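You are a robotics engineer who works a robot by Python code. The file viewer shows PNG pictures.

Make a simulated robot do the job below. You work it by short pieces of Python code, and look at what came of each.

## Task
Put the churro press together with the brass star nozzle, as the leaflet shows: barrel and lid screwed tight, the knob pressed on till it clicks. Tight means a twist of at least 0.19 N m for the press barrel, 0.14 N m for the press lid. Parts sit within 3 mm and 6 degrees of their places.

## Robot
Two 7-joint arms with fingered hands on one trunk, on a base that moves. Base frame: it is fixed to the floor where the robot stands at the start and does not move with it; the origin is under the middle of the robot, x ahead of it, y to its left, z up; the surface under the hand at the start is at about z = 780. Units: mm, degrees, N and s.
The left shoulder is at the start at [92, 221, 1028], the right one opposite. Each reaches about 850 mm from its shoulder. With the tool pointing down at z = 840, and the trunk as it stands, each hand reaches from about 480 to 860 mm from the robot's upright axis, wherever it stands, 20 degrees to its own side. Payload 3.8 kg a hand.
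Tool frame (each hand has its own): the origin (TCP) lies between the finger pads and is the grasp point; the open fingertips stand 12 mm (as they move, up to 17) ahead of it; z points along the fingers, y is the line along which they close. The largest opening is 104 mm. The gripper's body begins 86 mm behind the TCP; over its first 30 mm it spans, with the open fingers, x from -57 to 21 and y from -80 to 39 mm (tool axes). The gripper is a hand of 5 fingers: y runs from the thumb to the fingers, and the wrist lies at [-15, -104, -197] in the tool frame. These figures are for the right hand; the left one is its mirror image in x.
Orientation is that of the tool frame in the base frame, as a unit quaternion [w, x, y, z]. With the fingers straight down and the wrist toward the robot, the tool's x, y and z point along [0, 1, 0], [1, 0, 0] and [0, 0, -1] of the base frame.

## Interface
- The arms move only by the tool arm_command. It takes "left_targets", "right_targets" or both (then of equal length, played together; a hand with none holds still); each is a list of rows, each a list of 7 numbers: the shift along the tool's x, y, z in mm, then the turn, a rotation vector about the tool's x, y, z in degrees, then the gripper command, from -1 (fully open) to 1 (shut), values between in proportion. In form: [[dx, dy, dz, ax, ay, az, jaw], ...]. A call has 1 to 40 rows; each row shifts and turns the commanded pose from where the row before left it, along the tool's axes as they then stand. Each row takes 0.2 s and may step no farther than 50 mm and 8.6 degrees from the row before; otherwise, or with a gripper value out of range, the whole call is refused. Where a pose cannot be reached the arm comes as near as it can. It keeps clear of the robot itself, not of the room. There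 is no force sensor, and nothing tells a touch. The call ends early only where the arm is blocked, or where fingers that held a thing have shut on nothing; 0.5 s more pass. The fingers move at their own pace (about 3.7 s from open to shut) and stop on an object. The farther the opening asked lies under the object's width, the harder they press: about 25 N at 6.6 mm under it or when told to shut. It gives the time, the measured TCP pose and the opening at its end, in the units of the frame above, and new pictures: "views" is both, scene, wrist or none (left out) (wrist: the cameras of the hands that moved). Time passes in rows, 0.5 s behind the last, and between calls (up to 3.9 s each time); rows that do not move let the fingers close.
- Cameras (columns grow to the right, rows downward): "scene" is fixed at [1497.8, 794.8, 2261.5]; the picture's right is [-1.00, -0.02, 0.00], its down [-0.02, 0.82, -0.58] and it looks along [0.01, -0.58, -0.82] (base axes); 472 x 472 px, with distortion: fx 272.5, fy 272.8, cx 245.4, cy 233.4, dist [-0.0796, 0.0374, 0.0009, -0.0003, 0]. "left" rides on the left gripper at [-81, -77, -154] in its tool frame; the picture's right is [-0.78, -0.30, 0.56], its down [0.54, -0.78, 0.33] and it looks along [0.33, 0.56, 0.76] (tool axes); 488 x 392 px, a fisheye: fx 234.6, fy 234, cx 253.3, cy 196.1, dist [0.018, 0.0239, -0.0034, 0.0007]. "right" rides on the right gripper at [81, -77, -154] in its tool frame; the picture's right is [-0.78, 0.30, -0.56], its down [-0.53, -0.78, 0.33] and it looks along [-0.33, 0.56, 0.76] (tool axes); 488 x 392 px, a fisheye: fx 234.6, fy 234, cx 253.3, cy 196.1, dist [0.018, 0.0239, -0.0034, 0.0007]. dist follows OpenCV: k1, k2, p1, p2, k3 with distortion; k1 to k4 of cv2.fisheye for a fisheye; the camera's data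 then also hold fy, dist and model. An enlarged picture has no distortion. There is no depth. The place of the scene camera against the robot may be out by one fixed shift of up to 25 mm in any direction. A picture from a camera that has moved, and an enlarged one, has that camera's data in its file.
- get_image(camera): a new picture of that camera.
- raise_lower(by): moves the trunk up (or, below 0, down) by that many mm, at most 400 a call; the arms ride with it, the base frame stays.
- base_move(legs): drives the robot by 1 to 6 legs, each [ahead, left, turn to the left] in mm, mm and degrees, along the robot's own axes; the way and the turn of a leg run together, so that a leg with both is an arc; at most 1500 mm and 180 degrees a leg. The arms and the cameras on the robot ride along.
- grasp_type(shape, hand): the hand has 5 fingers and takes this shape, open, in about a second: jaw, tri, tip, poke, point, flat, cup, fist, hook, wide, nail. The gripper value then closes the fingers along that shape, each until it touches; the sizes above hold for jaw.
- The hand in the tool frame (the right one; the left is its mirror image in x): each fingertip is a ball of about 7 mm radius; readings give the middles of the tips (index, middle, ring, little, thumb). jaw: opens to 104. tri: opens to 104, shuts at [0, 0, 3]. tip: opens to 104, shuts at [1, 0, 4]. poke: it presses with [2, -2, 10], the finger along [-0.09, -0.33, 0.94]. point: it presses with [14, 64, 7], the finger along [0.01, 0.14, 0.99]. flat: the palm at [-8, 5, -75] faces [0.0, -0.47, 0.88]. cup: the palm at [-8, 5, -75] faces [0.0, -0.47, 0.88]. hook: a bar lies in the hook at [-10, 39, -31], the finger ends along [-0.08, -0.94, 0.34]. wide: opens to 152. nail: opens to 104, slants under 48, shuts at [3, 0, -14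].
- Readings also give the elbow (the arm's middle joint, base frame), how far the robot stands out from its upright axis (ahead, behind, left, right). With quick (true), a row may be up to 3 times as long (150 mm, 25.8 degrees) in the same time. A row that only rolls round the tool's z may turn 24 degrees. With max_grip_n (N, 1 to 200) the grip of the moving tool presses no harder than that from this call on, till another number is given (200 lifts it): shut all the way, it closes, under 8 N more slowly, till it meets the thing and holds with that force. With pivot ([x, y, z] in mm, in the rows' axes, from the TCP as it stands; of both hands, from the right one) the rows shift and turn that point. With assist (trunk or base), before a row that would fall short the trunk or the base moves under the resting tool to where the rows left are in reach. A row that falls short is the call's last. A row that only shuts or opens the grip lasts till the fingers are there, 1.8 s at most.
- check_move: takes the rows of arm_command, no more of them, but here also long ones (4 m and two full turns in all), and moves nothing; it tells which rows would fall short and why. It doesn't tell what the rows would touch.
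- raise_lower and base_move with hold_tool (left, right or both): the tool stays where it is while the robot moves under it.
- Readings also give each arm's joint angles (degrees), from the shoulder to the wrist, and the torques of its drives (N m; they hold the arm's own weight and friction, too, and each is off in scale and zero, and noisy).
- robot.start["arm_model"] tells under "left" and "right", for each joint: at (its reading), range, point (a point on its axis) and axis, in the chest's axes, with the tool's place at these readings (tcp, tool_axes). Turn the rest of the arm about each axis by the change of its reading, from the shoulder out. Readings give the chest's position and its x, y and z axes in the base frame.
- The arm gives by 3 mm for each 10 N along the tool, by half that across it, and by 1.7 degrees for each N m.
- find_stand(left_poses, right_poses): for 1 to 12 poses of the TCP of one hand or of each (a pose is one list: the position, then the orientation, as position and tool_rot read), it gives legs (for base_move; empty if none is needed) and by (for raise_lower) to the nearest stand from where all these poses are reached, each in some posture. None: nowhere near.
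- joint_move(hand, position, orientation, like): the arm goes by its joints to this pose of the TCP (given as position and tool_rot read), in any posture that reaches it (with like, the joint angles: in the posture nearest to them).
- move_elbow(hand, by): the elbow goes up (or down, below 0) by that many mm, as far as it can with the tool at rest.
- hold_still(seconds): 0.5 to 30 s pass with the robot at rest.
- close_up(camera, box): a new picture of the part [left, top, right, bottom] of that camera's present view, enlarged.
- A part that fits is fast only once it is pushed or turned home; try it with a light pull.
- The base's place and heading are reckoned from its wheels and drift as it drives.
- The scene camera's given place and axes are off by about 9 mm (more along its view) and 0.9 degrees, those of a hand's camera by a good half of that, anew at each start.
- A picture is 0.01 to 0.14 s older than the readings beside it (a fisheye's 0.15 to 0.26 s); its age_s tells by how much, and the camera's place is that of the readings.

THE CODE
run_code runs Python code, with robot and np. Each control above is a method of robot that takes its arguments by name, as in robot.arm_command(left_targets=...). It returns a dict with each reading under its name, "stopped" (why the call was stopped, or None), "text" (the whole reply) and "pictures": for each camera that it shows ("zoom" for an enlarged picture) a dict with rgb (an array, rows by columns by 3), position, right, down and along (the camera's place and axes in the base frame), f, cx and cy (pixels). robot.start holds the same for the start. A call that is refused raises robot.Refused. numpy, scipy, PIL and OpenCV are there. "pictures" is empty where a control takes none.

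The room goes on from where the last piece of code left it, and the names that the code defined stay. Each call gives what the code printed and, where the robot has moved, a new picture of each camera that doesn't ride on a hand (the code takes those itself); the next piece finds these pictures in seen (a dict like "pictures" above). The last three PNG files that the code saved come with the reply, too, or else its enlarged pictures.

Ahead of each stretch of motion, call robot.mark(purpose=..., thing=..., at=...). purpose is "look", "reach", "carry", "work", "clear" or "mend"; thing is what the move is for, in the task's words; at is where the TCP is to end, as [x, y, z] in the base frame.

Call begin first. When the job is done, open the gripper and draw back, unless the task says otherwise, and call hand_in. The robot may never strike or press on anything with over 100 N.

Request:
begin()

```text
The code runs in /workdir/runs/start0.
time_s: 0.0
left_position: [480.6, 227.9, 1148.0]
left_tool_rot: [0.001, 0.707, 0.707, 0.0]
left_finger_gap: 103.8
left_shape: jaw
left_fingertips: [[-6.0, 57.9, 3.0], [11.2, 58.7, 3.3], [28.3, 60.0, -0.5], [42.9, 57.2, -18.6], [0.0, -58.7, 1.7]]
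left_joint angles: [122.7, 52.5, -50.0, 104.8, 82.7, -115.2, 46.2]
left_joint torques: [14.77, -1.88, 6.24, -0.8, -0.27, 0.81, -0.2]
left_elbow: [275.3, 439.8, 1098.2]
right_position: [504.7, -299.4, 1107.6]
right_tool_rot: [0.0, 0.707, 0.707, 0.0]
right_finger_gap: 103.7
right_shape: jaw
right_fingertips: [[5.6, 58.5, 3.3], [-10.6, 58.9, 3.5], [-28.6, 58.9, 0.0], [-42.6, 56.6, -18.9], [0.3, -59.0, 3.0]]
right_joint angles: [12.4, 121.2, 36.1, 105.0, 110.3, -75.4, 32.2]
right_joint torques: [8.25, 8.26, 6.78, -3.83, -0.32, 0.8, 0.08]
right_elbow: [129.8, -462.3, 1192.2]
trunk travel left (down, up): [-121.0, 335.0]
robot x, y, heading: [2.5, 1.9, -0.2]
stands out: [581.0, 316.0, 518.0, 540.0]
chest position: [54.5, 0.3, 1040.0]
chest axes: [[0.9575, 0.0, -0.2886], [0.0, 1.0, 0.0], [0.2886, 0.0, 0.9575]]
at 0 s; pictures: scene
```

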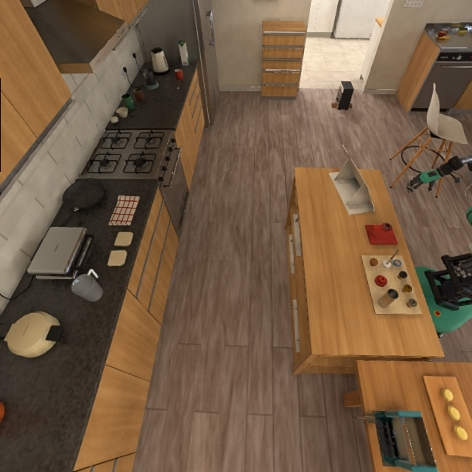

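```python
from PIL import Image
print(robot.start.keys())
print(robot.start['text'])
print(robot.start['arm_model'])
r=robot.close_up(camera='scene',box=[350,240,430,320])
print(r['text']); 
print({k:v for k,v in r['pictures']['zoom'].items() if k!='rgb'}, r['pictures']['zoom']['rgb'].shape)
Image.fromarray(r['pictures']['zoom']['rgb']).save('a.png')
z0=r['pictures']['zoom']
r=robot.close_up(camera='scene',box=[310,135,430,255])
Image.fromarray(r['pictures']['zoom']['rgb']).save('b.png')
z1=r['pictures']['zoom']
```

```text
dict_keys(['stopped', 'text', 'time_s', 'left_position', 'left_tool_rot', 'left_finger_gap', 'left_shape', 'left_fingertips', 'left_joint angles', 'left_joint torques', 'left_elbow', 'right_position', 'right_tool_rot', 'right_finger_gap', 'right_shape', 'right_fingertips', 'right_joint angles', 'right_joint torques', 'right_elbow', 'trunk travel left (down, up)', 'robot x, y, heading', 'stands out', 'chest position', 'chest axes', 'pictures', 'arm_model'])
time_s: 0.0
left_position: [480.6, 227.9, 1148.0]
left_tool_rot: [0.001, 0.707, 0.707, 0.0]
left_finger_gap: 103.8
left_shape: jaw
left_fingertips: [[-6.0, 57.9, 3.0], [11.2, 58.7, 3.3], [28.3, 60.0, -0.5], [42.9, 57.2, -18.6], [0.0, -58.7, 1.7]]
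left_joint angles: [122.7, 52.5, -50.0, 104.8, 82.7, -115.2, 46.2]
left_joint torques: [14.77, -1.88, 6.24, -0.8, -0.27, 0.81, -0.2]
left_elbow: [275.3, 439.8, 1098.2]
right_position: [504.7, -299.4, 1107.6]
right_tool_rot: [0.0, 0.707, 0.707, 0.0]
right_finger_gap: 103.7
right_shape: jaw
right_fingertips: [[5.6, 58.5, 3.3], [-10.6, 58.9, 3.5], [-28.6, 58.9, 0.0], [-42.6, 56.6, -18.9], [0.3, -59.0, 3.0]]
right_joint angles: [12.4, 121.2, 36.1, 105.0, 110.3, -75.4, 32.2]
right_joint torques: [8.25, 8.26, 6.78, -3.83, -0.32, 0.8, 0.08]
right_elbow: [129.8, -462.3, 1192.2]
trunk travel left (down, up): [-121.0, 335.0]
robot x, y, heading: [2.5, 1.9, -0.2]
stands out: [581.0, 316.0, 518.0, 540.0]
chest position: [54.5, 0.3, 1040.0]
chest axes: [[0.9575, 0.0, -0.2886], [0.0, 1.0, 0.0], [0.2886, 0.0, 0.9575]]
{'left': {'at': [122.69, 52.47, -49.96, 104.79, 82.74, -115.17, 46.2], 'range': [[-66.0, 170.0], [-23.0, 147.0], [-147.0, 147.0], [2.0, 144.0], [-164.0, 164.0], [-115.0, 115.0], [-172.0, 172.0]], 'point': [[39.6, 152.1, 0.2], [39.6, 221.1, 0.2], [84.5, 290.6, 29.0], [194.2, 438.9, 122.0], [212.9, 389.5, 217.4], [218.9, 243.7, 386.1], [263.3, 243.7, 353.6]], 'axis': [[0.0, -1.0, 0.0], [-0.5403, 0.0, 0.8415], [-0.5127, -0.793, -0.3291], [0.8429, -0.3919, -0.3687], [-0.027, 0.6535, -0.7565], [-0.4265, -0.692, -0.5825], [-0.8068, -0.0001, 0.5909]], 'slides': [False, False, False, False, False, False, False], 'tcp': [375.9, 228.8, 227.4], 'tool_axes': [[0.0, 1.0, 0.0003], [0.9574, -0.0001, 0.2887], [0.2887, 0.0003, -0.9574]]}, 'right': {'at': [12.39, 121.22, 36.09, 105.0, 110.29, -75.44, 32.23], 'range': [[-66.0, 170.0], [-23.0, 147.0], [-147.0, 147.0], [2.0, 144.0], [-164.0, 164.0], [-115.0, 115.0], [-172.0, 172.0]], 'point': [[39.6, -152.1, 0.2], [39.6, -221.1, 0.2], [29.9,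 -296.0, 44.5], [27.2, -461.8, 167.7], [101.3, -429.7, 241.0], [254.5, -314.6, 355.2], [298.8, -314.6, 322.7]], 'axis': [[0.0, -1.0, 0.0], [-0.9766, 0.0, -0.2149], [-0.1114, -0.8551, 0.5063], [-0.7238, 0.4189, 0.5483], [0.6866, 0.5162, 0.5119], [0.3153, -0.8459, 0.4302], [0.8066, 0.0001, -0.5911]], 'slides': [False, False, False, False, False, False, False], 'tcp': [411.4, -299.5, 196.5], 'tool_axes': [[-0.0001, 1.0, 0.0], [0.9575, 0.0001, 0.2885], [0.2885, 0.0001, -0.9575]]}}
5.53 times; it has an f, cx and cy of its own
{'position': array([1497.8,  794.8, 2261.5]), 'right': array([-0.9998, -0.0219,  0.    ]), 'down': array([-0.0179,  0.8171, -0.5762]), 'along': array([ 0.0126, -0.5761, -0.8173]), 'f': 1506.9, 'cx': -585.5, 'cy': -29.8, 'age_s': 0.118} (472, 472, 3)
at 0 s; pictures: a.png, b.png
```

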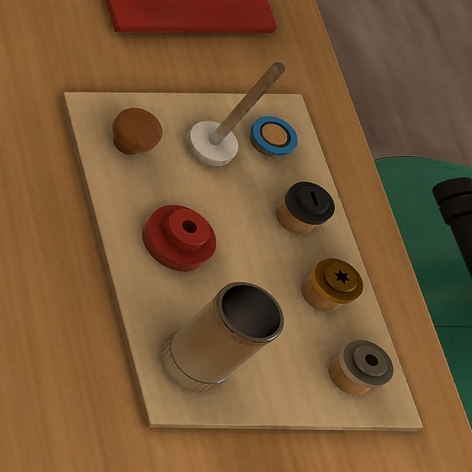

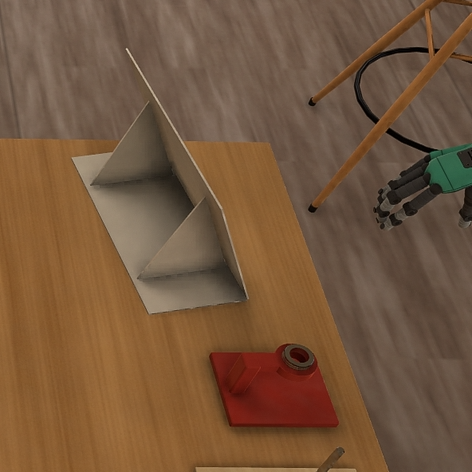

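```python
L0=robot.get_image(camera='left')['pictures']['left']
R0=robot.get_image(camera='right')['pictures']['right']
def sv(p,n,s=2):
    im=Image.fromarray(p['rgb']); im=im.resize((int(im.width*s),int(im.height*s)),Image.LANCZOS); im.save(n)
sv(L0,'a.png');sv(R0,'b.png')
print({k:v for k,v in L0.items() if k!='rgb'})
print({k:v for k,v in R0.items() if k!='rgb'})
print({k:v for k,v in robot.start['pictures']['scene'].items() if k!='rgb'})
```

```text
{'position': array([ 404.3,  147.2, 1301.7]), 'right': array([-0.2962, -0.7752, -0.558 ]), 'down': array([-0.776 ,  0.5359, -0.3325]), 'along': array([ 0.5568,  0.3346, -0.7603]), 'f': 234.6, 'cx': 253.3, 'cy': 196.1, 'fy': 234.0, 'dist': array([ 0.018 ,  0.0239, -0.0034,  0.0007]), 'model': 'fisheye', 'age_s': 0.214}
{'position': array([ 428.3, -217.3, 1262.8]), 'right': array([ 0.2957, -0.7767,  0.556 ]), 'down': array([-0.7771, -0.5341, -0.333 ]), 'along': array([ 0.5556, -0.3337, -0.7616]), 'f': 234.6, 'cx': 253.3, 'cy': 196.1, 'fy': 234.0, 'dist': array([ 0.018 ,  0.0239, -0.0034,  0.0007]), 'model': 'fisheye', 'age_s': 0.232}
{'position': array([1497.8,  794.8, 2261.5]), 'right': array([-0.9998, -0.0219,  0.    ]), 'down': array([-0.0179,  0.8171, -0.5762]), 'along': array([ 0.0126, -0.5761, -0.8173]), 'f': 272.5, 'cx': 245.4, 'cy': 233.4, 'fy': 272.8, 'dist': array([-0.0796,  0.0374,  0.0009, -0.0003,  0.    ]), 'model': 'radial', 'age_s': 0.118}
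at 0 s; pictures: a.png, b.png
```

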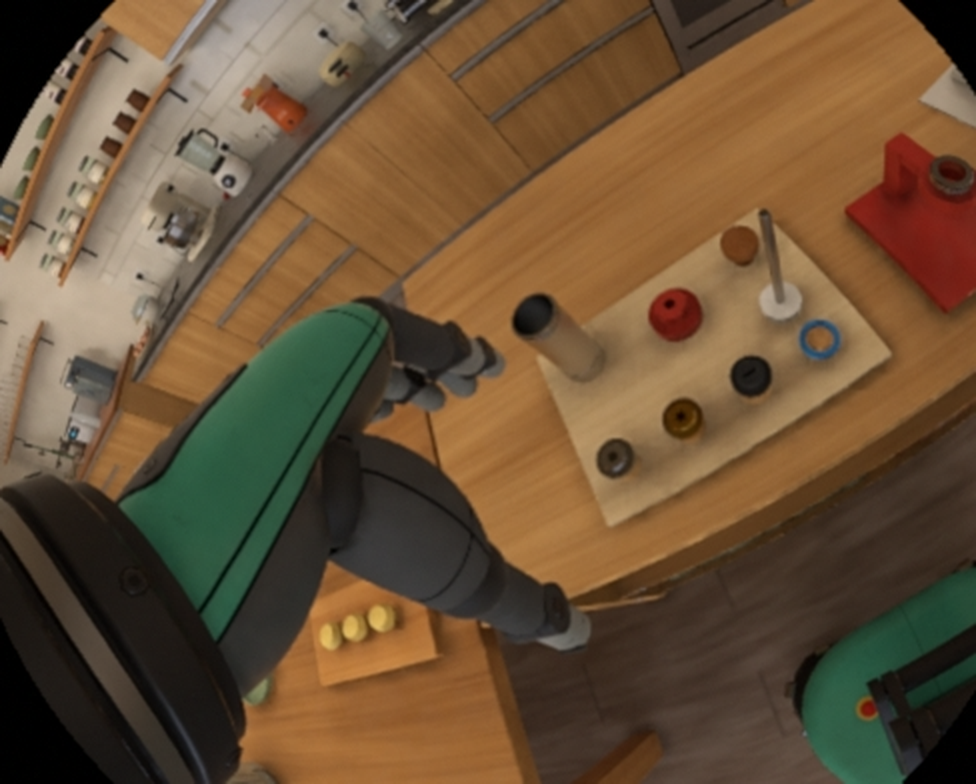

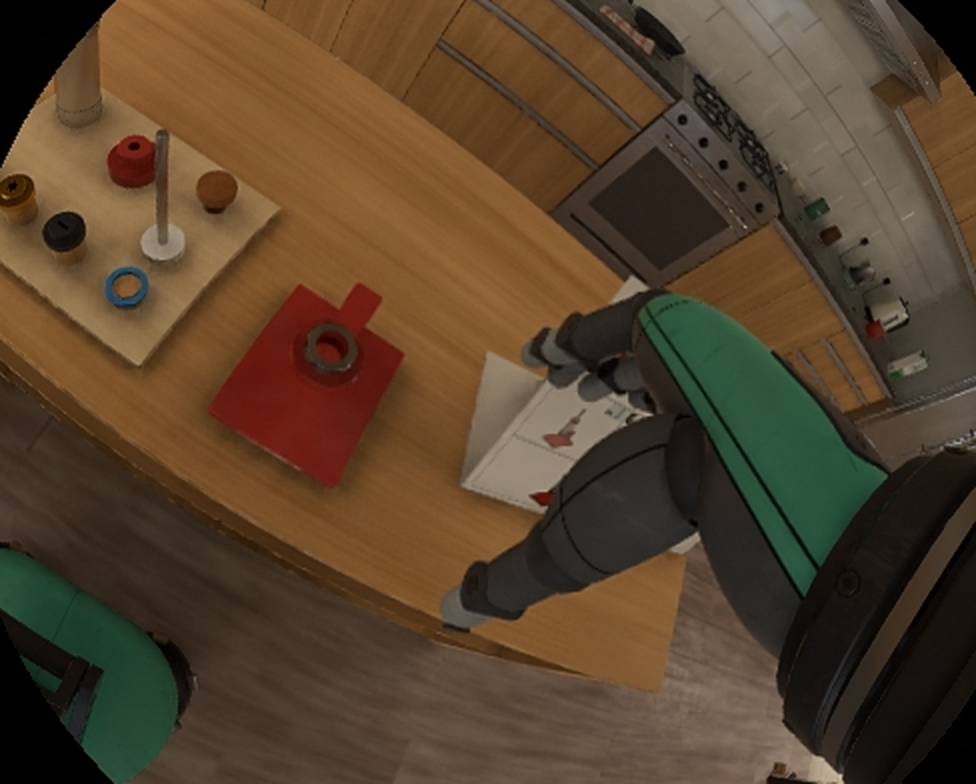

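```python
import cv2
from scipy.spatial.transform import Rotation as Rot
def zoom(cam,box,n=None,s=2):
    p=robot.close_up(camera=cam,box=box)['pictures']['zoom']
    if n: sv(p,n,s)
    return p
def ray(p,u,v):
    f=p['f'];fy=p.get('fy',f)
    K=np.array([[f,0,p['cx']],[0,fy,p['cy']],[0,0,1.]])
    m=p.get('model')
    pt=np.array([[[u,v]]],float)
    if m=='fisheye': x,y=cv2.fisheye.undistortPoints(pt,K,np.array(p['dist']))[0,0]
    elif m: x,y=cv2.undistortPoints(pt,K,np.array(p['dist']))[0,0]
    else: x,y=(u-p['cx'])/f,(v-p['cy'])/fy
    d=x*p['right']+y*p['down']+p['along']
    return np.array(p['position'],float),d/np.linalg.norm(d)
def proj(p,X):
    X=np.atleast_2d(np.array(X,float))-p['position']
    c=np.stack([X@p['right'],X@p['down'],X@p['along']],1)
    f=p['f'];fy=p.get('fy',f);m=p.get('model')
    x=c[:,0]/c[:,2];y=c[:,1]/c[:,2]
    if m=='fisheye':
        r=np.hypot(c[:,0],c[:,1]);t=np.arctan2(r,c[:,2]);k=p['dist']
        td=t*(1+k[0]*t**2+k[1]*t**4+k[2]*t**6+k[3]*t**8)
        x=td*c[:,0]/r;y=td*c[:,1]/r
    elif m:
        k1,k2,p1,p2,k3=p['dist'];r2=x*x+y*y;q=1+k1*r2+k2*r2**2+k3*r2**3
        x,y=x*q+2*p1*x*y+p2*(r2+2*x*x),y*q+p1*(r2+2*y*y)+2*p2*x*y
    return np.stack([f*x+p['cx'],fy*y+p['cy']],1)
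def onz(p,u,v,z):
    o,d=ray(p,u,v);return o+d*(z-o[2])/d[2]
def tri(obs):
    A=np.zeros((3,3));b=np.zeros(3);rs=[ray(*o) for o in obs]
    for o,d in rs:
        M=np.eye(3)-np.outer(d,d);A+=M;b+=M@o
    X=np.linalg.solve(A,b)
    return X,[round(float(np.linalg.norm(np.cross(X-o,d))),1) for o,d in rs]
np.set_printoptions(precision=2,suppress=True,linewidth=160)
zL1=zoom('left',[245,95,450,270],'a.png')
zR1=zoom('right',[0,30,160,190],'b.png')
zR2=zoom('right',[95,135,225,250],'c.png')
print({k:v for k,v in zR1.items() if k!='rgb'},zR1['rgb'].shape)
```

```text
{'position': array([ 428.3, -217.3, 1262.8]), 'right': array([ 0.3 , -0.78,  0.56]), 'down': array([-0.78, -0.53, -0.33]), 'along': array([ 0.56, -0.33, -0.76]), 'f': 230.5, 'cx': 494.1, 'cy': 494.1, 'age_s': 0.232} (488, 488, 3)
at 0 s; pictures: a.png, b.png, c.png
```

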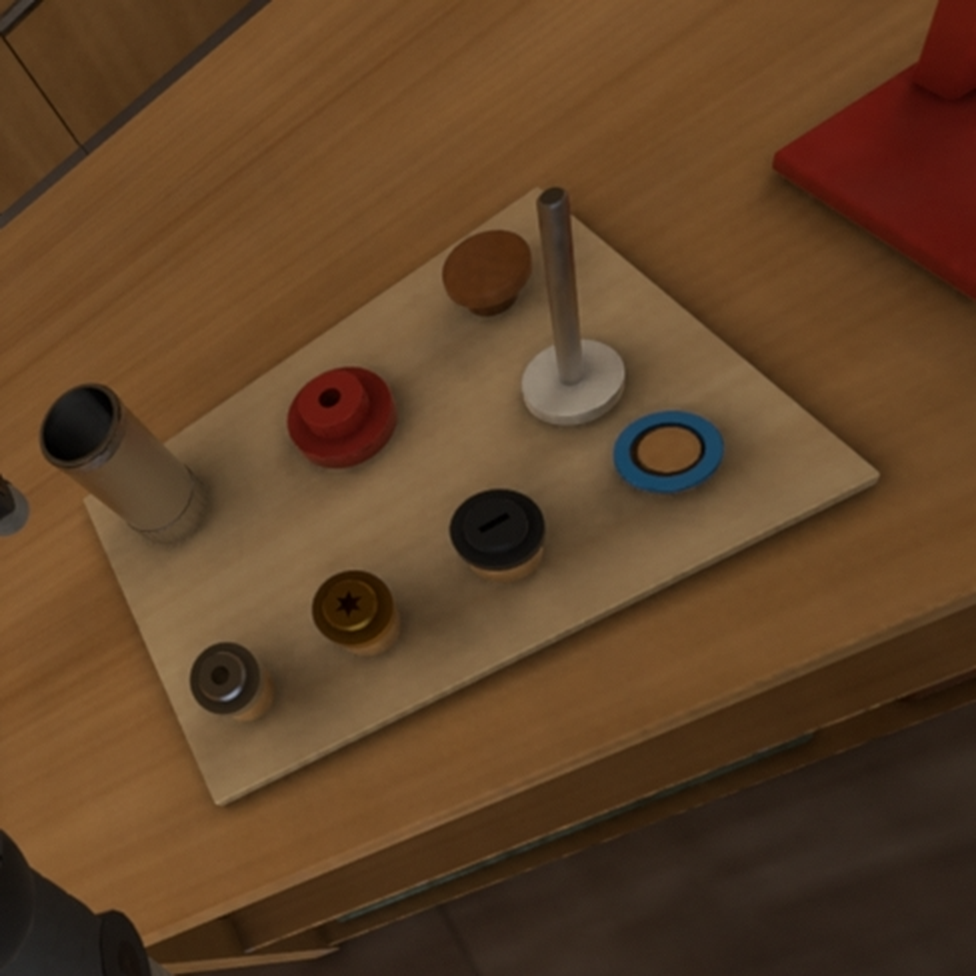

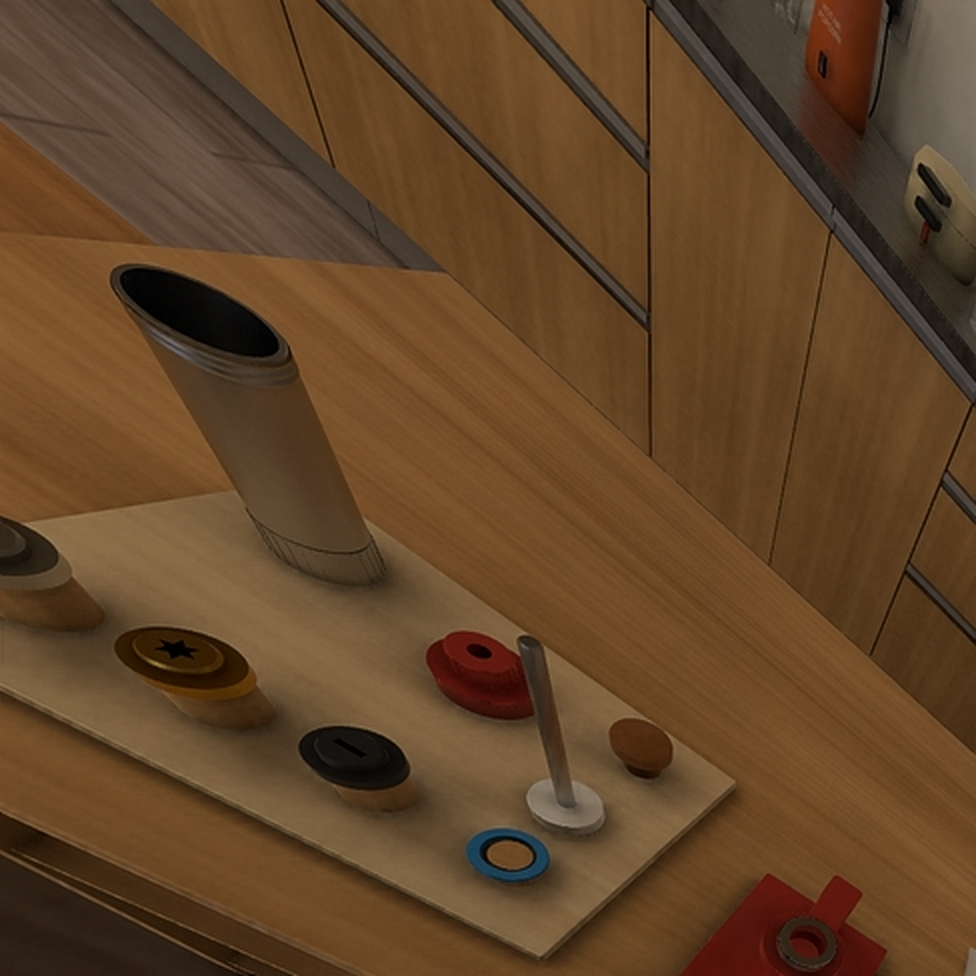

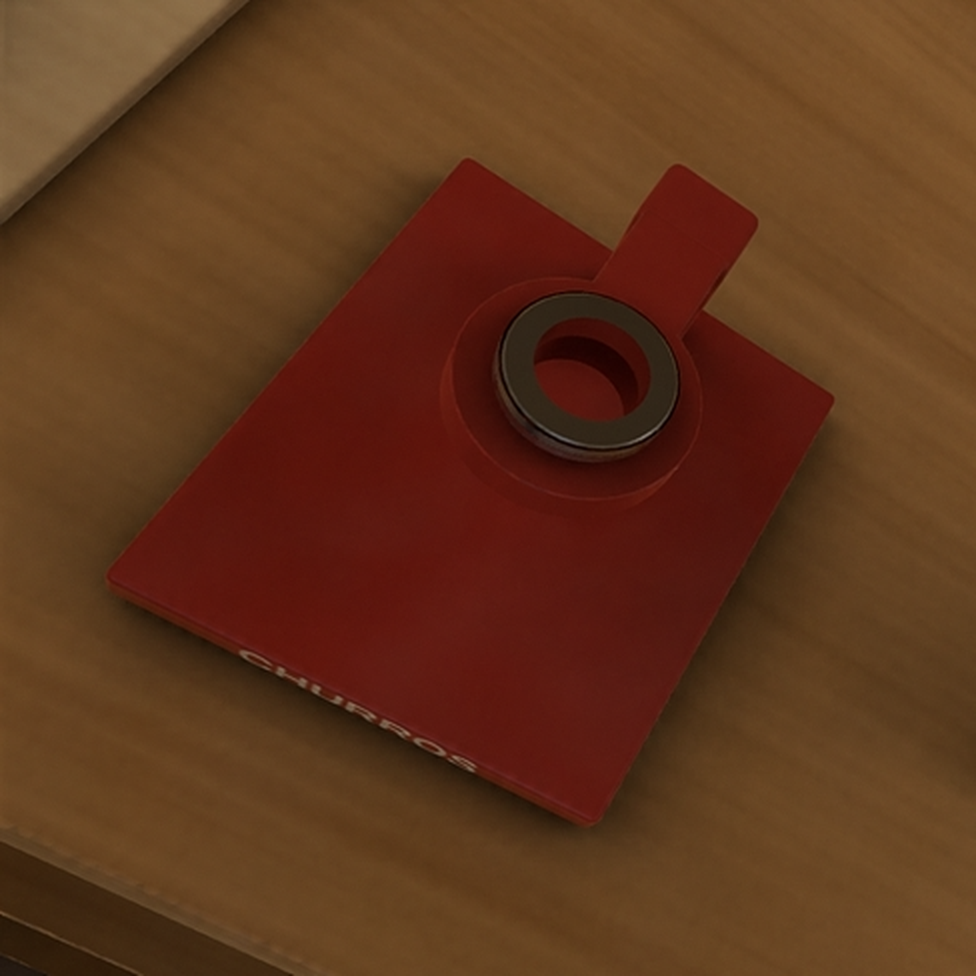

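```python
def h(u,v,s=2): return ((u+.5)/s-.5,(v+.5)/s-.5)
pts={'star':[(zL1,*h(348,604)),(zR1,*h(177,649)),(z0,341,276)],
'slit':[(zL1,*h(494,523)),(zR1,*h(348,748)),(z0,313,198)],
'ring':[(zL1,*h(669,448)),(zR1,*h(508,853)),(z0,274.5,133.5)],
'rodtop':[(zL1,*h(552,196)),(zR1,*h(528,641)),(z0,279,66)],
'lidhole':[(zL1,*h(329,398)),(zR1,*h(479,652)),(z0,189.5,226.5)],
'knob':[(zL1,*h(486,266)),(zR1,*h(640,741)),(z0,138,128)],
'barreltop':[(zL1,*h(81,424)),(zR1,*h(201,312)),(z0,250,311)],
'matFR':[(zL1,*h(540,187)),(zR1,*h(736,782)),(z0,64.5,92.5)],
'matNR':[(zL1,*h(878,473)),(zR1,*h(541,956)),(z0,301,94.5)],
}
for k,o in pts.items(): print(k,tri(o),tri(o[:2]))
print('collar',tri([(zR2,*h(589,369)),(z1,299,355),(L0,*h(951,172))]))
print('plateFL',tri([(zR2,*h(467,157)),(z1,229,424),(zL1,*h(774,156))]))
print('plateNL',tri([(zR2,*h(106,579)),(z1,339,422),(L0,*h(946,307))]))
print('leaflet bottom-left',tri([(R0,*h(461,485)),(z1,247,299)]))
print('leaflet back-left',tri([(R0,*h(488,352)),(z1,149,313)]))
print(onz(z1,72,157,782))
zoom('right',[220,130,360,285],'a.png')
```

```text
star (array([588.13, 167.12, 860.91]), [10.1, 3.5, 7.5]) (array([591.26, 175.81, 849.3 ]), [4.7, 4.7])
slit (array([587.88,  84.22, 861.01]), [11.5, 2.8, 10.2]) (array([589.94,  92.12, 850.17]), [4.9, 4.9])
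ring (array([588.23,  -2.71, 835.95]), [12.7, 3.9, 12.2]) (array([589.19,   4.23, 825.95]), [5.9, 5.9])
rodtop (array([651.82,   2.93, 978.74]), [11.8, 3.9, 13.2]) (array([652.47,  10.54, 972.86]), [4.7, 4.7])
lidhole (array([715.95, 112.73, 849.57]), [9.7, 3.2, 9.9]) (array([717.11, 119.19, 843.76]), [4.6, 4.6])
knob (array([736.67,   0.23, 846.2 ]), [11.2, 6.2, 13.5]) (array([733.74,   6.65, 844.42]), [5.7, 5.7])
barreltop (array([735.  , 239.73, 944.1 ]), [7.1, 3.6, 7.1]) (array([734.05, 243.84, 942.89]), [4.2, 4.2])
matFR (array([789.12, -62.13, 811.97]), [11.5, 7.5, 13.7]) (array([784.02, -55.72, 812.69]), [6.6, 6.6])
matNR (array([535.96, -60.05, 820.25]), [14.2, 4.4, 12.9]) (array([537.5 , -53.74, 805.29]), [6.4, 6.4])
collar (array([ 620.19, -216.09,  908.91]), [8.8, 19.6, 14.8])
plateFL (array([ 714.63, -144.26,  813.91]), [9.0, 16.7, 13.3])
plateNL (array([ 538.25, -143.37,  825.86]), [4.5, 16.7, 15.0])
leaflet bottom-left (array([ 621.46, -414.07,  822.74]), [15.9, 15.9])
leaflet back-left (array([ 804.02, -384.91,  812.7 ]), [15.8, 15.8])
[ 868.19 -853.83  782.  ]
at 0 s; pictures: a.png
```

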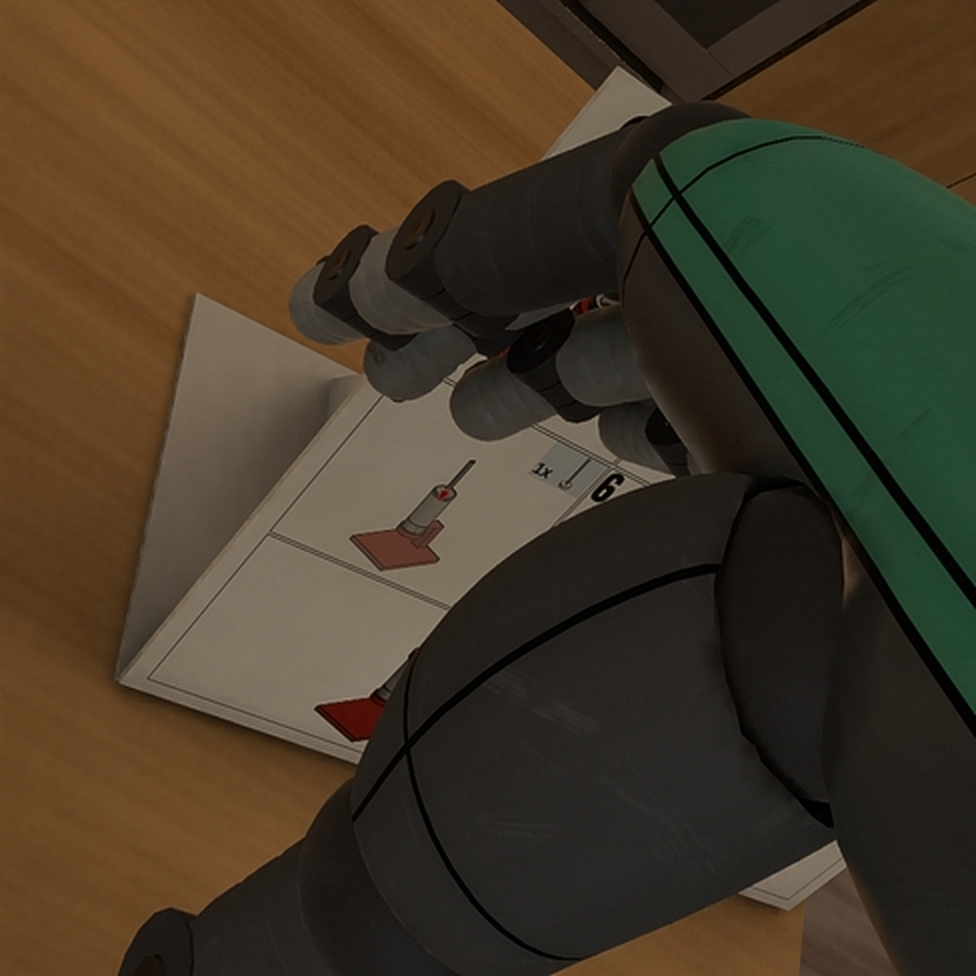

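```python
def q2R(q): return Rot.from_quat([q[1],q[2],q[3],q[0]]).as_matrix()
def R2q(R):
    q=Rot.from_matrix(R).as_quat(); return [float(q[3]),float(q[0]),float(q[1]),float(q[2])]
RD=np.array([[0,1,0],[1,0,0],[0,0,-1.]]).T
def Rz(a): return Rot.from_euler('z',a,degrees=True).as_matrix()
def Rx(a): return Rot.from_euler('x',a,degrees=True).as_matrix()
def Ry(a): return Rot.from_euler('y',a,degrees=True).as_matrix()
S=robot.start
MOUNT={}
for hd,P in (('left',L0),('right',R0)):
    R=q2R(S[hd+'_tool_rot']);p=np.array(S[hd+'_position'])
    MOUNT[hd]=(R.T@(P['position']-p),R.T@np.stack([P['right'],P['down'],P['along']],1))
    print(MOUNT[hd])
def vcam(hd,p,R):
    t,M=MOUNT[hd];A=R@M
    d={k:v for k,v in R0.items() if k!='rgb'}
    d.update(position=np.array(p)+R@t,right=A[:,0],down=A[:,1],along=A[:,2]);return d
print(onz(z1,247,299,782),onz(z1,149,313,782),onz(R0,*h(461,485),782),onz(R0,*h(488,352),782),onz(R0,*h(683,553),782))
print(tri([(R0,*h(633,277)),(z1,223,213)]))
for z in (1000,1050,1100): print(onz(z1,223,213,z),onz(z1,127,49,z))
print('table edge',onz(R0,*h(0,338),780),onz(R0,*h(657,688),780))
```

```text
(array([ -80.92,  -76.08, -153.69]), array([[-0.77,  0.54,  0.34],
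       [-0.3 , -0.78,  0.56],
       [ 0.56,  0.33,  0.76]]))
(array([  82.1,  -76.4, -155.2]), array([[-0.78, -0.53, -0.33],
       [ 0.3 , -0.78,  0.56],
       [-0.56,  0.33,  0.76]]))
[ 597.58 -468.13  782.  ] [ 790.24 -429.71  782.  ] [ 629.84 -414.88  782.  ] [ 817.46 -379.89  782.  ] [ 710.41 -837.18  782.  ]
(array([ 765.89, -392.87, 1063.3 ]), [13.4, 13.4])
[ 722.25 -475.52 1000.  ] [ 803.21 -925.84 1000.  ]
[ 752.99 -425.17 1050.  ] [ 830.74 -857.65 1050.  ]
[ 783.73 -374.82 1100.  ] [ 858.27 -789.45 1100.  ]
table edge [485.92 100.68 780.  ] [ 480.55 -837.01  780.  ]
at 0 s; pictures: none, as the robot has not moved
```

```python
from scipy.spatial.transform import Slerp
from scipy.optimize import least_squares
LF=np.array([[630,-415,782],[710,-837,782],[845,-815,1065],[765,-390,1065]],float)
edge=np.concatenate([np.linspace(LF[i],LF[(i+1)%4],10) for i in range(4)])
im=R0['rgb'].copy()
for (p,R,c) in [([470,-450,1120],Rz(-55)@RD,(255,0,0)),([470,-480,1120],Rz(-60)@Ry(-15)@RD,(0,255,0)),([440,-520,1110],Rz(-60)@RD,(0,0,255))]:
    uv=proj(vcam('right',p,R),edge)
    cv2.polylines(im,[uv.round().astype(np.int32)],True,c,1)
sv({'rgb':im},'a.png')
AM=S['arm_model']
def fk(hd,q,st,full=False):
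    m=AM[hd];R=np.eye(3);t=np.zeros(3);P=[]
    for i in range(7):
        a=np.array(m['axis'][i]);a=a/np.linalg.norm(a);p=np.array(m['point'][i])
        P.append(R@p+t)
        Ri=Rot.from_rotvec(a*np.radians(q[i]-m['at'][i])).as_matrix()
        t=R@(p-Ri@p)+t;R=R@Ri
    C=np.array(st['chest axes']).T;c=np.array(st['chest position'])
    pos=C@(R@np.array(m['tcp'])+t)+c;RR=C@R@np.array(m['tool_axes']).T
    if full: return pos,RR,[C@x+c for x in P]
    return pos,RR
for hd in ('left','right'): print(fk(hd,S[hd+'_joint angles'],S,True))
CMD={hd:(np.array(S[hd+'_position'],float),q2R(S[hd+'_tool_rot'])) for hd in('left','right')}
JAW={'left':-1.,'right':-1.}
ST=S
def seg(p0,R0_,p1,R1,n):
    sl=Slerp([0,1],Rot.from_matrix([R0_,R1]))
    return [(np.array(p0)+(np.array(p1)-np.array(p0))*(i/n),sl(i/n).as_matrix()) for i in range(1,n+1)]
def torows(start,poses,jaws):
    p,R=start;rows=[]
    for (p1,R1),j in zip(poses,jaws):
        rows.append([float(x) for x in (*(R.T@(p1-p)),*np.degrees(Rot.from_matrix(R.T@R1).as_rotvec()),j)])
        p,R=p1,R1
    return rows
for p,R in [([470,-450,1120],Rz(-55)@RD),([470,-480,1120],Rz(-60)@Ry(-15)@RD),([440,-520,1110],Rz(-60)@RD)]:
    ps=seg(*CMD['right'],p,R,10)
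    print(robot.check_move(right_targets=torows(CMD['right'],ps,[-1]*10))['text'])
```

```text
(array([ 480.1 ,  229.45, 1149.1 ]), array([[-0.,  1., -0.],
       [ 1.,  0.,  0.],
       [ 0., -0., -1.]]), [array([  92.47,  152.4 , 1028.76]), array([  92.47,  221.4 , 1028.76]), array([ 143.74,  290.93, 1043.38]), array([ 275.55,  439.29, 1100.76]), array([ 321.04,  389.88, 1186.67]), array([ 375.59,  244.05, 1346.4 ]), array([ 408.72,  244.13, 1302.46])])
(array([ 505.19, -299.11, 1109.58]), array([[-0.,  1.,  0.],
       [ 1.,  0.,  0.],
       [ 0.,  0., -1.]]), [array([  92.47, -151.8 , 1028.76]), array([  92.47, -220.8 , 1028.76]), array([  95.96, -295.72, 1073.95]), array([ 128.9 , -461.56, 1192.65]), array([ 220.99, -429.47, 1241.49]), array([ 400.61, -314.38, 1306.72]), array([ 433.68, -314.33, 1262.85])])
every row is in reach
right fingertips at the last pose, as now bent (base frame): [[508.0, -494.0, 1117.0], [495.0, -505.0, 1116.0], [481.0, -515.0, 1120.0], [467.0, -522.0, 1139.0], [436.0, -402.0, 1118.0]]
every row is in reach
right fingertips at the last pose, as now bent (base frame): [[504.0, -526.0, 1133.0], [489.0, -536.0, 1132.0], [474.0, -544.0, 1136.0], [458.0, -545.0, 1154.0], [442.0, -431.0, 1103.0]]
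every row is in reach
right fingertips at the last pose, as now bent (base frame): [[474.0, -567.0, 1107.0], [460.0, -577.0, 1106.0], [445.0, -585.0, 1110.0], [431.0, -591.0, 1129.0], [410.0, -469.0, 1108.0]]
at 0 s; pictures: scene, a.png
```

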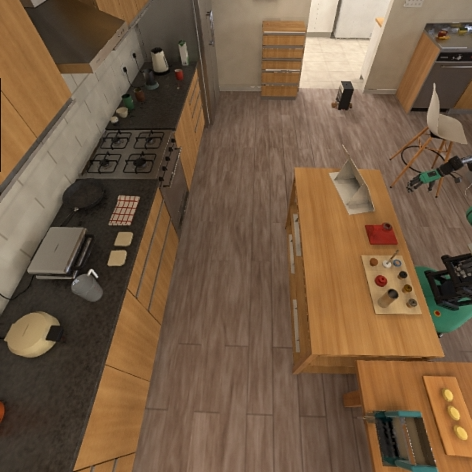

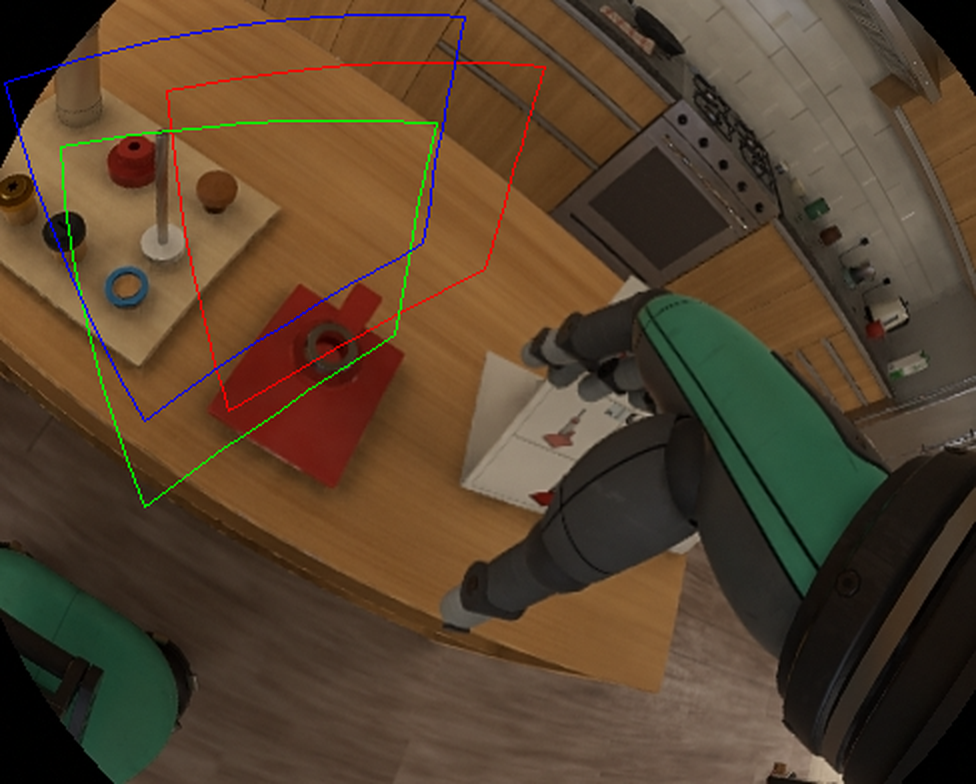

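```python
LOG=[]
PICS=[]
def nrows(p0,R0_,p1,R1,v,w):
    return max(1,int(np.ceil(max(np.linalg.norm(np.array(p1)-p0)/v,np.degrees(Rot.from_matrix(R0_.T@R1).magnitude())/w)-1e-6)))
def path(hd,wps,v=35,w=7.5,start=None):
    # wps: (pos,R,jaw[,v]); straight pieces
    p,R=start or CMD[hd];poses=[];jaws=[]
    for wp in wps:
        p1=np.array(wp[0],float);R1=wp[1];j=wp[2];vv=wp[3] if len(wp)>3 else v
        n=nrows(p,R,p1,R1,vv,w)
        poses+=seg(p,R,p1,R1,n);jaws+=[j]*n;p,R=p1,R1
    return poses,jaws
def pose(hd,st=None):
    st=st or ST
    return np.array(st[hd+'_position'],float),q2R(st[hd+'_tool_rot'])
def rep(hd):
    p,R=pose(hd);pc,Rc=CMD[hd]
    print(hd,'t',ST['time_s'],'pos',p,'err',p-pc,'rot err',np.degrees(Rot.from_matrix(R@Rc.T).as_rotvec()),'gap',ST[hd+'_finger_gap'],'stopped',ST['stopped'])
    print('   q',ST[hd+'_joint angles'],'tq',ST[hd+'_joint torques'],'elbow',ST[hd+'_elbow'])
def play(left=None,right=None,quiet=False,**kw):
    global ST
    d={k:v for k,v in (('left',left),('right',right)) if v is not None}
    n=max(len(v[0]) for v in d.values())
    for k in d:
        ps,js=d[k];d[k]=(list(ps)+[ps[-1]]*(n-len(ps)),list(js)+[js[-1]]*(n-len(js)))
    for i in range(0,n,40):
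        a={k+'_targets':torows(CMD[k],v[0][i:i+40],v[1][i:i+40]) for k,v in d.items()}
        ST=robot.arm_command(**a,**kw);LOG.append({k:v for k,v in ST.items() if k!='pictures'})
        for k,v in d.items():
            CMD[k]=v[0][i:i+40][-1];JAW[k]=v[1][i:i+40][-1]
            if not quiet: rep(k)
        if ST['stopped']:
            print(ST['text']);break
    return ST
def chk(hd,pl,start=None):
    ps,js=pl
    if len(ps)>40:
        idx=np.unique(np.linspace(0,len(ps)-1,40).round().astype(int));ps=[ps[i] for i in idx];js=[js[i] for i in idx]
    return robot.check_move(**{hd+'_targets':torows(start or CMD[hd],ps,js)})['text']
def snap(hd,n=None,s=2):
    p=robot.get_image(camera=hd)['pictures'][hd]
    p['hand']=hd;p['tool']=pose(hd);p['tips']=np.array(ST[hd+'_fingertips']);PICS.append(p)
    if n: sv(p,n,s)
    return p
def zoom(cam,box,n=None,s=2):
    p=robot.close_up(camera=cam,box=[int(round(b)) for b in box])['pictures']['zoom']
    p['hand']=cam
    if cam!='scene': p['tool']=pose(cam);p['tips']=np.array(ST[cam+'_fingertips'])
    if n: sv(p,n,s)
    return p
for P,hd in((L0,'left'),(zL1,'left'),(R0,'right'),(zR1,'right'),(zR2,'right')):
    P['hand']=hd;P['tool']=pose(hd);P['tips']=np.array(ST[hd+'_fingertips'])
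# more detail from the start pose (free)
zR0a=zoom('right',[40,55,145,190]);zR0b=zoom('right',[0,70,70,150])
robot.mark(purpose='look',thing='leaflet',at=[480,-440,1110])
play(right=path('right',[([480,-440,1110],Rz(-36)@Ry(-12)@RD,-1)],v=28))
print(ST['text'])
R1=snap('right','a.png')
uv=proj(R1,edge);print(uv.min(0),uv.max(0))
zoom('right',[*np.maximum(uv.min(0)-5,0),*(uv.max(0)+5)],'b.png')
```

```text
right t 1.6 pos [ 481.2 -439.  1108.2] err [ 1.2  1.  -1.8] rot err [ 0.16 -0.01 -0.19] gap 103.7 stopped None
   q [33.3, 108.5, 19.1, 112.7, 79.5, -89.4, 57.0] tq [5.72, 10.34, 7.18, -2.83, -0.61, 0.58, 0.07] elbow [89.9, -493.6, 1132.0]
time_s: 1.6
left_position: [480.4, 227.8, 1148.3]
left_tool_rot: [0.001, 0.707, 0.707, 0.0]
left_finger_gap: 103.8
left_shape: jaw
left_fingertips: [[-6.0, 57.9, 3.0], [11.2, 58.7, 3.3], [28.3, 60.0, -0.5], [42.9, 57.2, -18.6], [0.0, -58.7, 1.7]]
left_joint angles: [122.7, 52.5, -49.9, 104.8, 82.8, -115.2, 46.2]
left_joint torques: [14.82, -2.12, 6.14, -0.91, -0.3, 0.8, -0.25]
left_elbow: [275.3, 439.8, 1098.2]
right_position: [481.2, -439.0, 1108.2]
right_tool_rot: [0.092, 0.887, 0.45, 0.048]
right_finger_gap: 103.7
right_shape: jaw
right_fingertips: [[5.6, 58.5, 3.3], [-10.6, 58.9, 3.5], [-28.6, 58.9, 0.0], [-42.6, 56.6, -18.9], [0.3, -59.0, 3.0]]
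right_joint angles: [33.3, 108.5, 19.1, 112.7, 79.5, -89.4, 57.0]
right_joint torques: [5.72, 10.34, 7.18, -2.83, -0.61, 0.58, 0.07]
right_elbow: [89.9, -493.6, 1132.0]
right joints allow a turn about the tool's z of: [100.0, -150.0]
trunk travel left (down, up): [-121.0, 335.0]
robot x, y, heading: [2.5, 1.9, -0.2]
stands out: [556.0, 316.0, 518.0, 570.0]
chest position: [54.4, -0.0, 1040.0]
chest axes: [[0.9575, 0.0001, -0.2885], [0.0, 1.0, 0.0003], [0.2885, -0.0003, 0.9575]]
[124.89  64.44] [301.51 227.12]
at 2 s; pictures: scene, a.png, b.png
```

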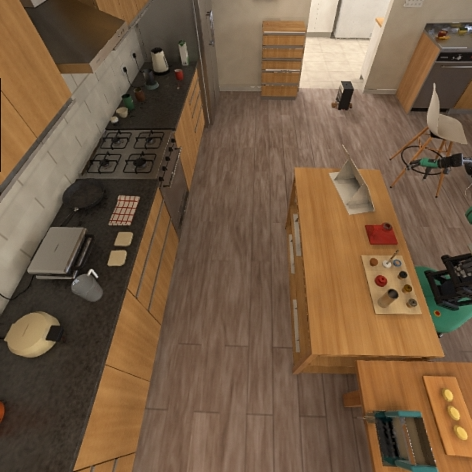

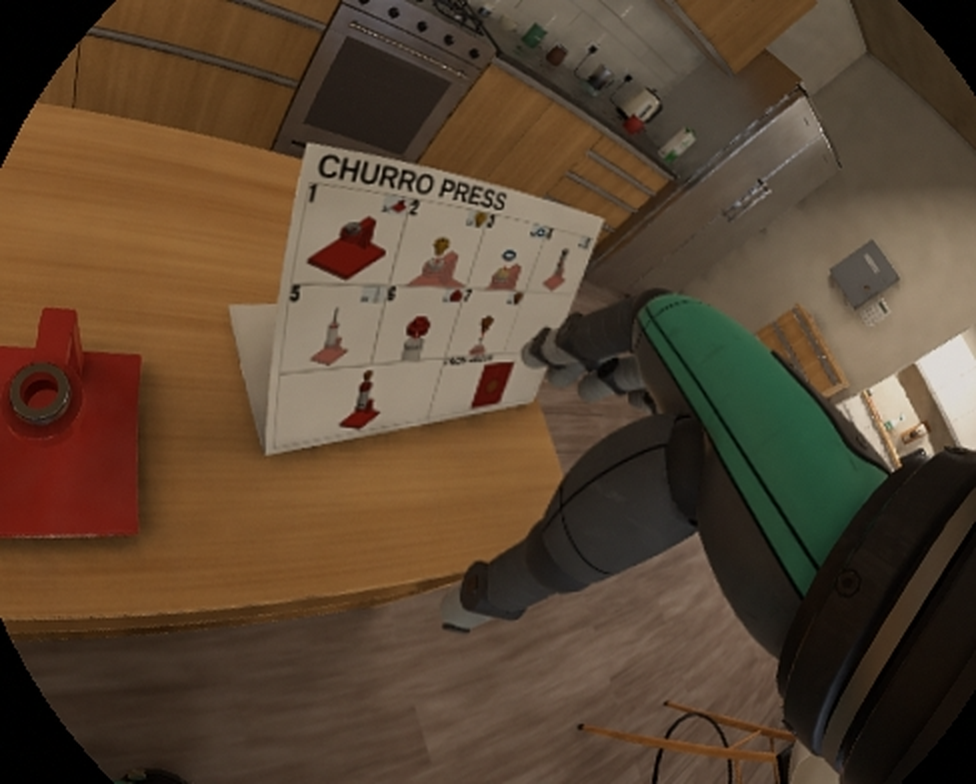

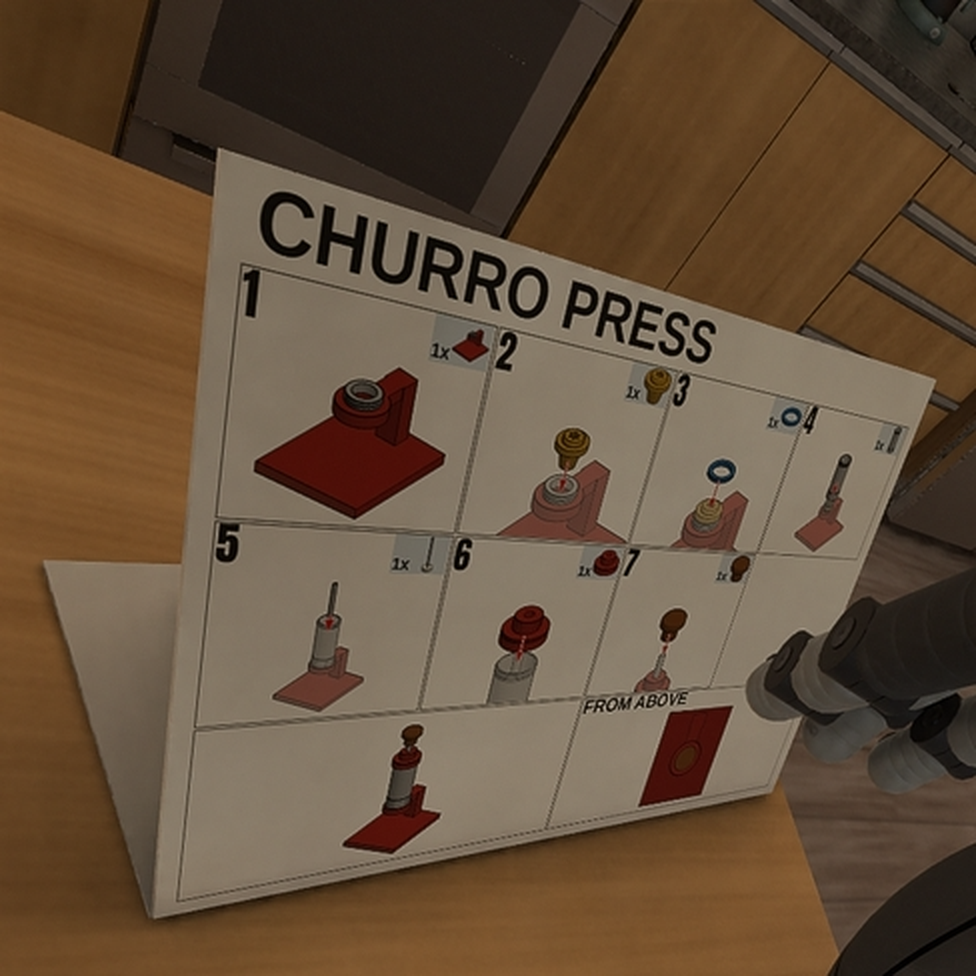

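```python
zR1leaf=zoom('right',[*np.maximum(uv.min(0)-5,0),*(uv.max(0)+5)])
def bright(a,g=0.7):
    return (255*(a/255.)**g).astype(np.uint8)
def tile(ps,n,cols=2,g=0.75,s=1.0):
    ims=[bright(p['rgb'],g) if isinstance(p,dict) else p for p in ps]
    H=max(i.shape[0] for i in ims);W=max(i.shape[1] for i in ims)
    rows=-(-len(ims)//cols);T=np.zeros((rows*H,cols*W,3),np.uint8)
    for k,i in enumerate(ims): T[(k//cols)*H:(k//cols)*H+i.shape[0],(k%cols)*W:(k%cols)*W+i.shape[1]]=i
    sv({'rgb':T},n,s)
lf=[zoom('right',b) for b in ([200,105,242,147],[234,112,272,150],[260,112,298,150],[145,147,187,189],[188,147,230,189],[222,147,262,187],[160,178,202,220],[152,102,196,146])]
tile(lf[:4],'a.png',s=1.3);tile(lf[4:],'b.png',s=1.3)
zR1s=zoom('right',[0,150,80,275],'c.png')
```

```text
at 2 s; pictures: a.png, b.png, c.png
```

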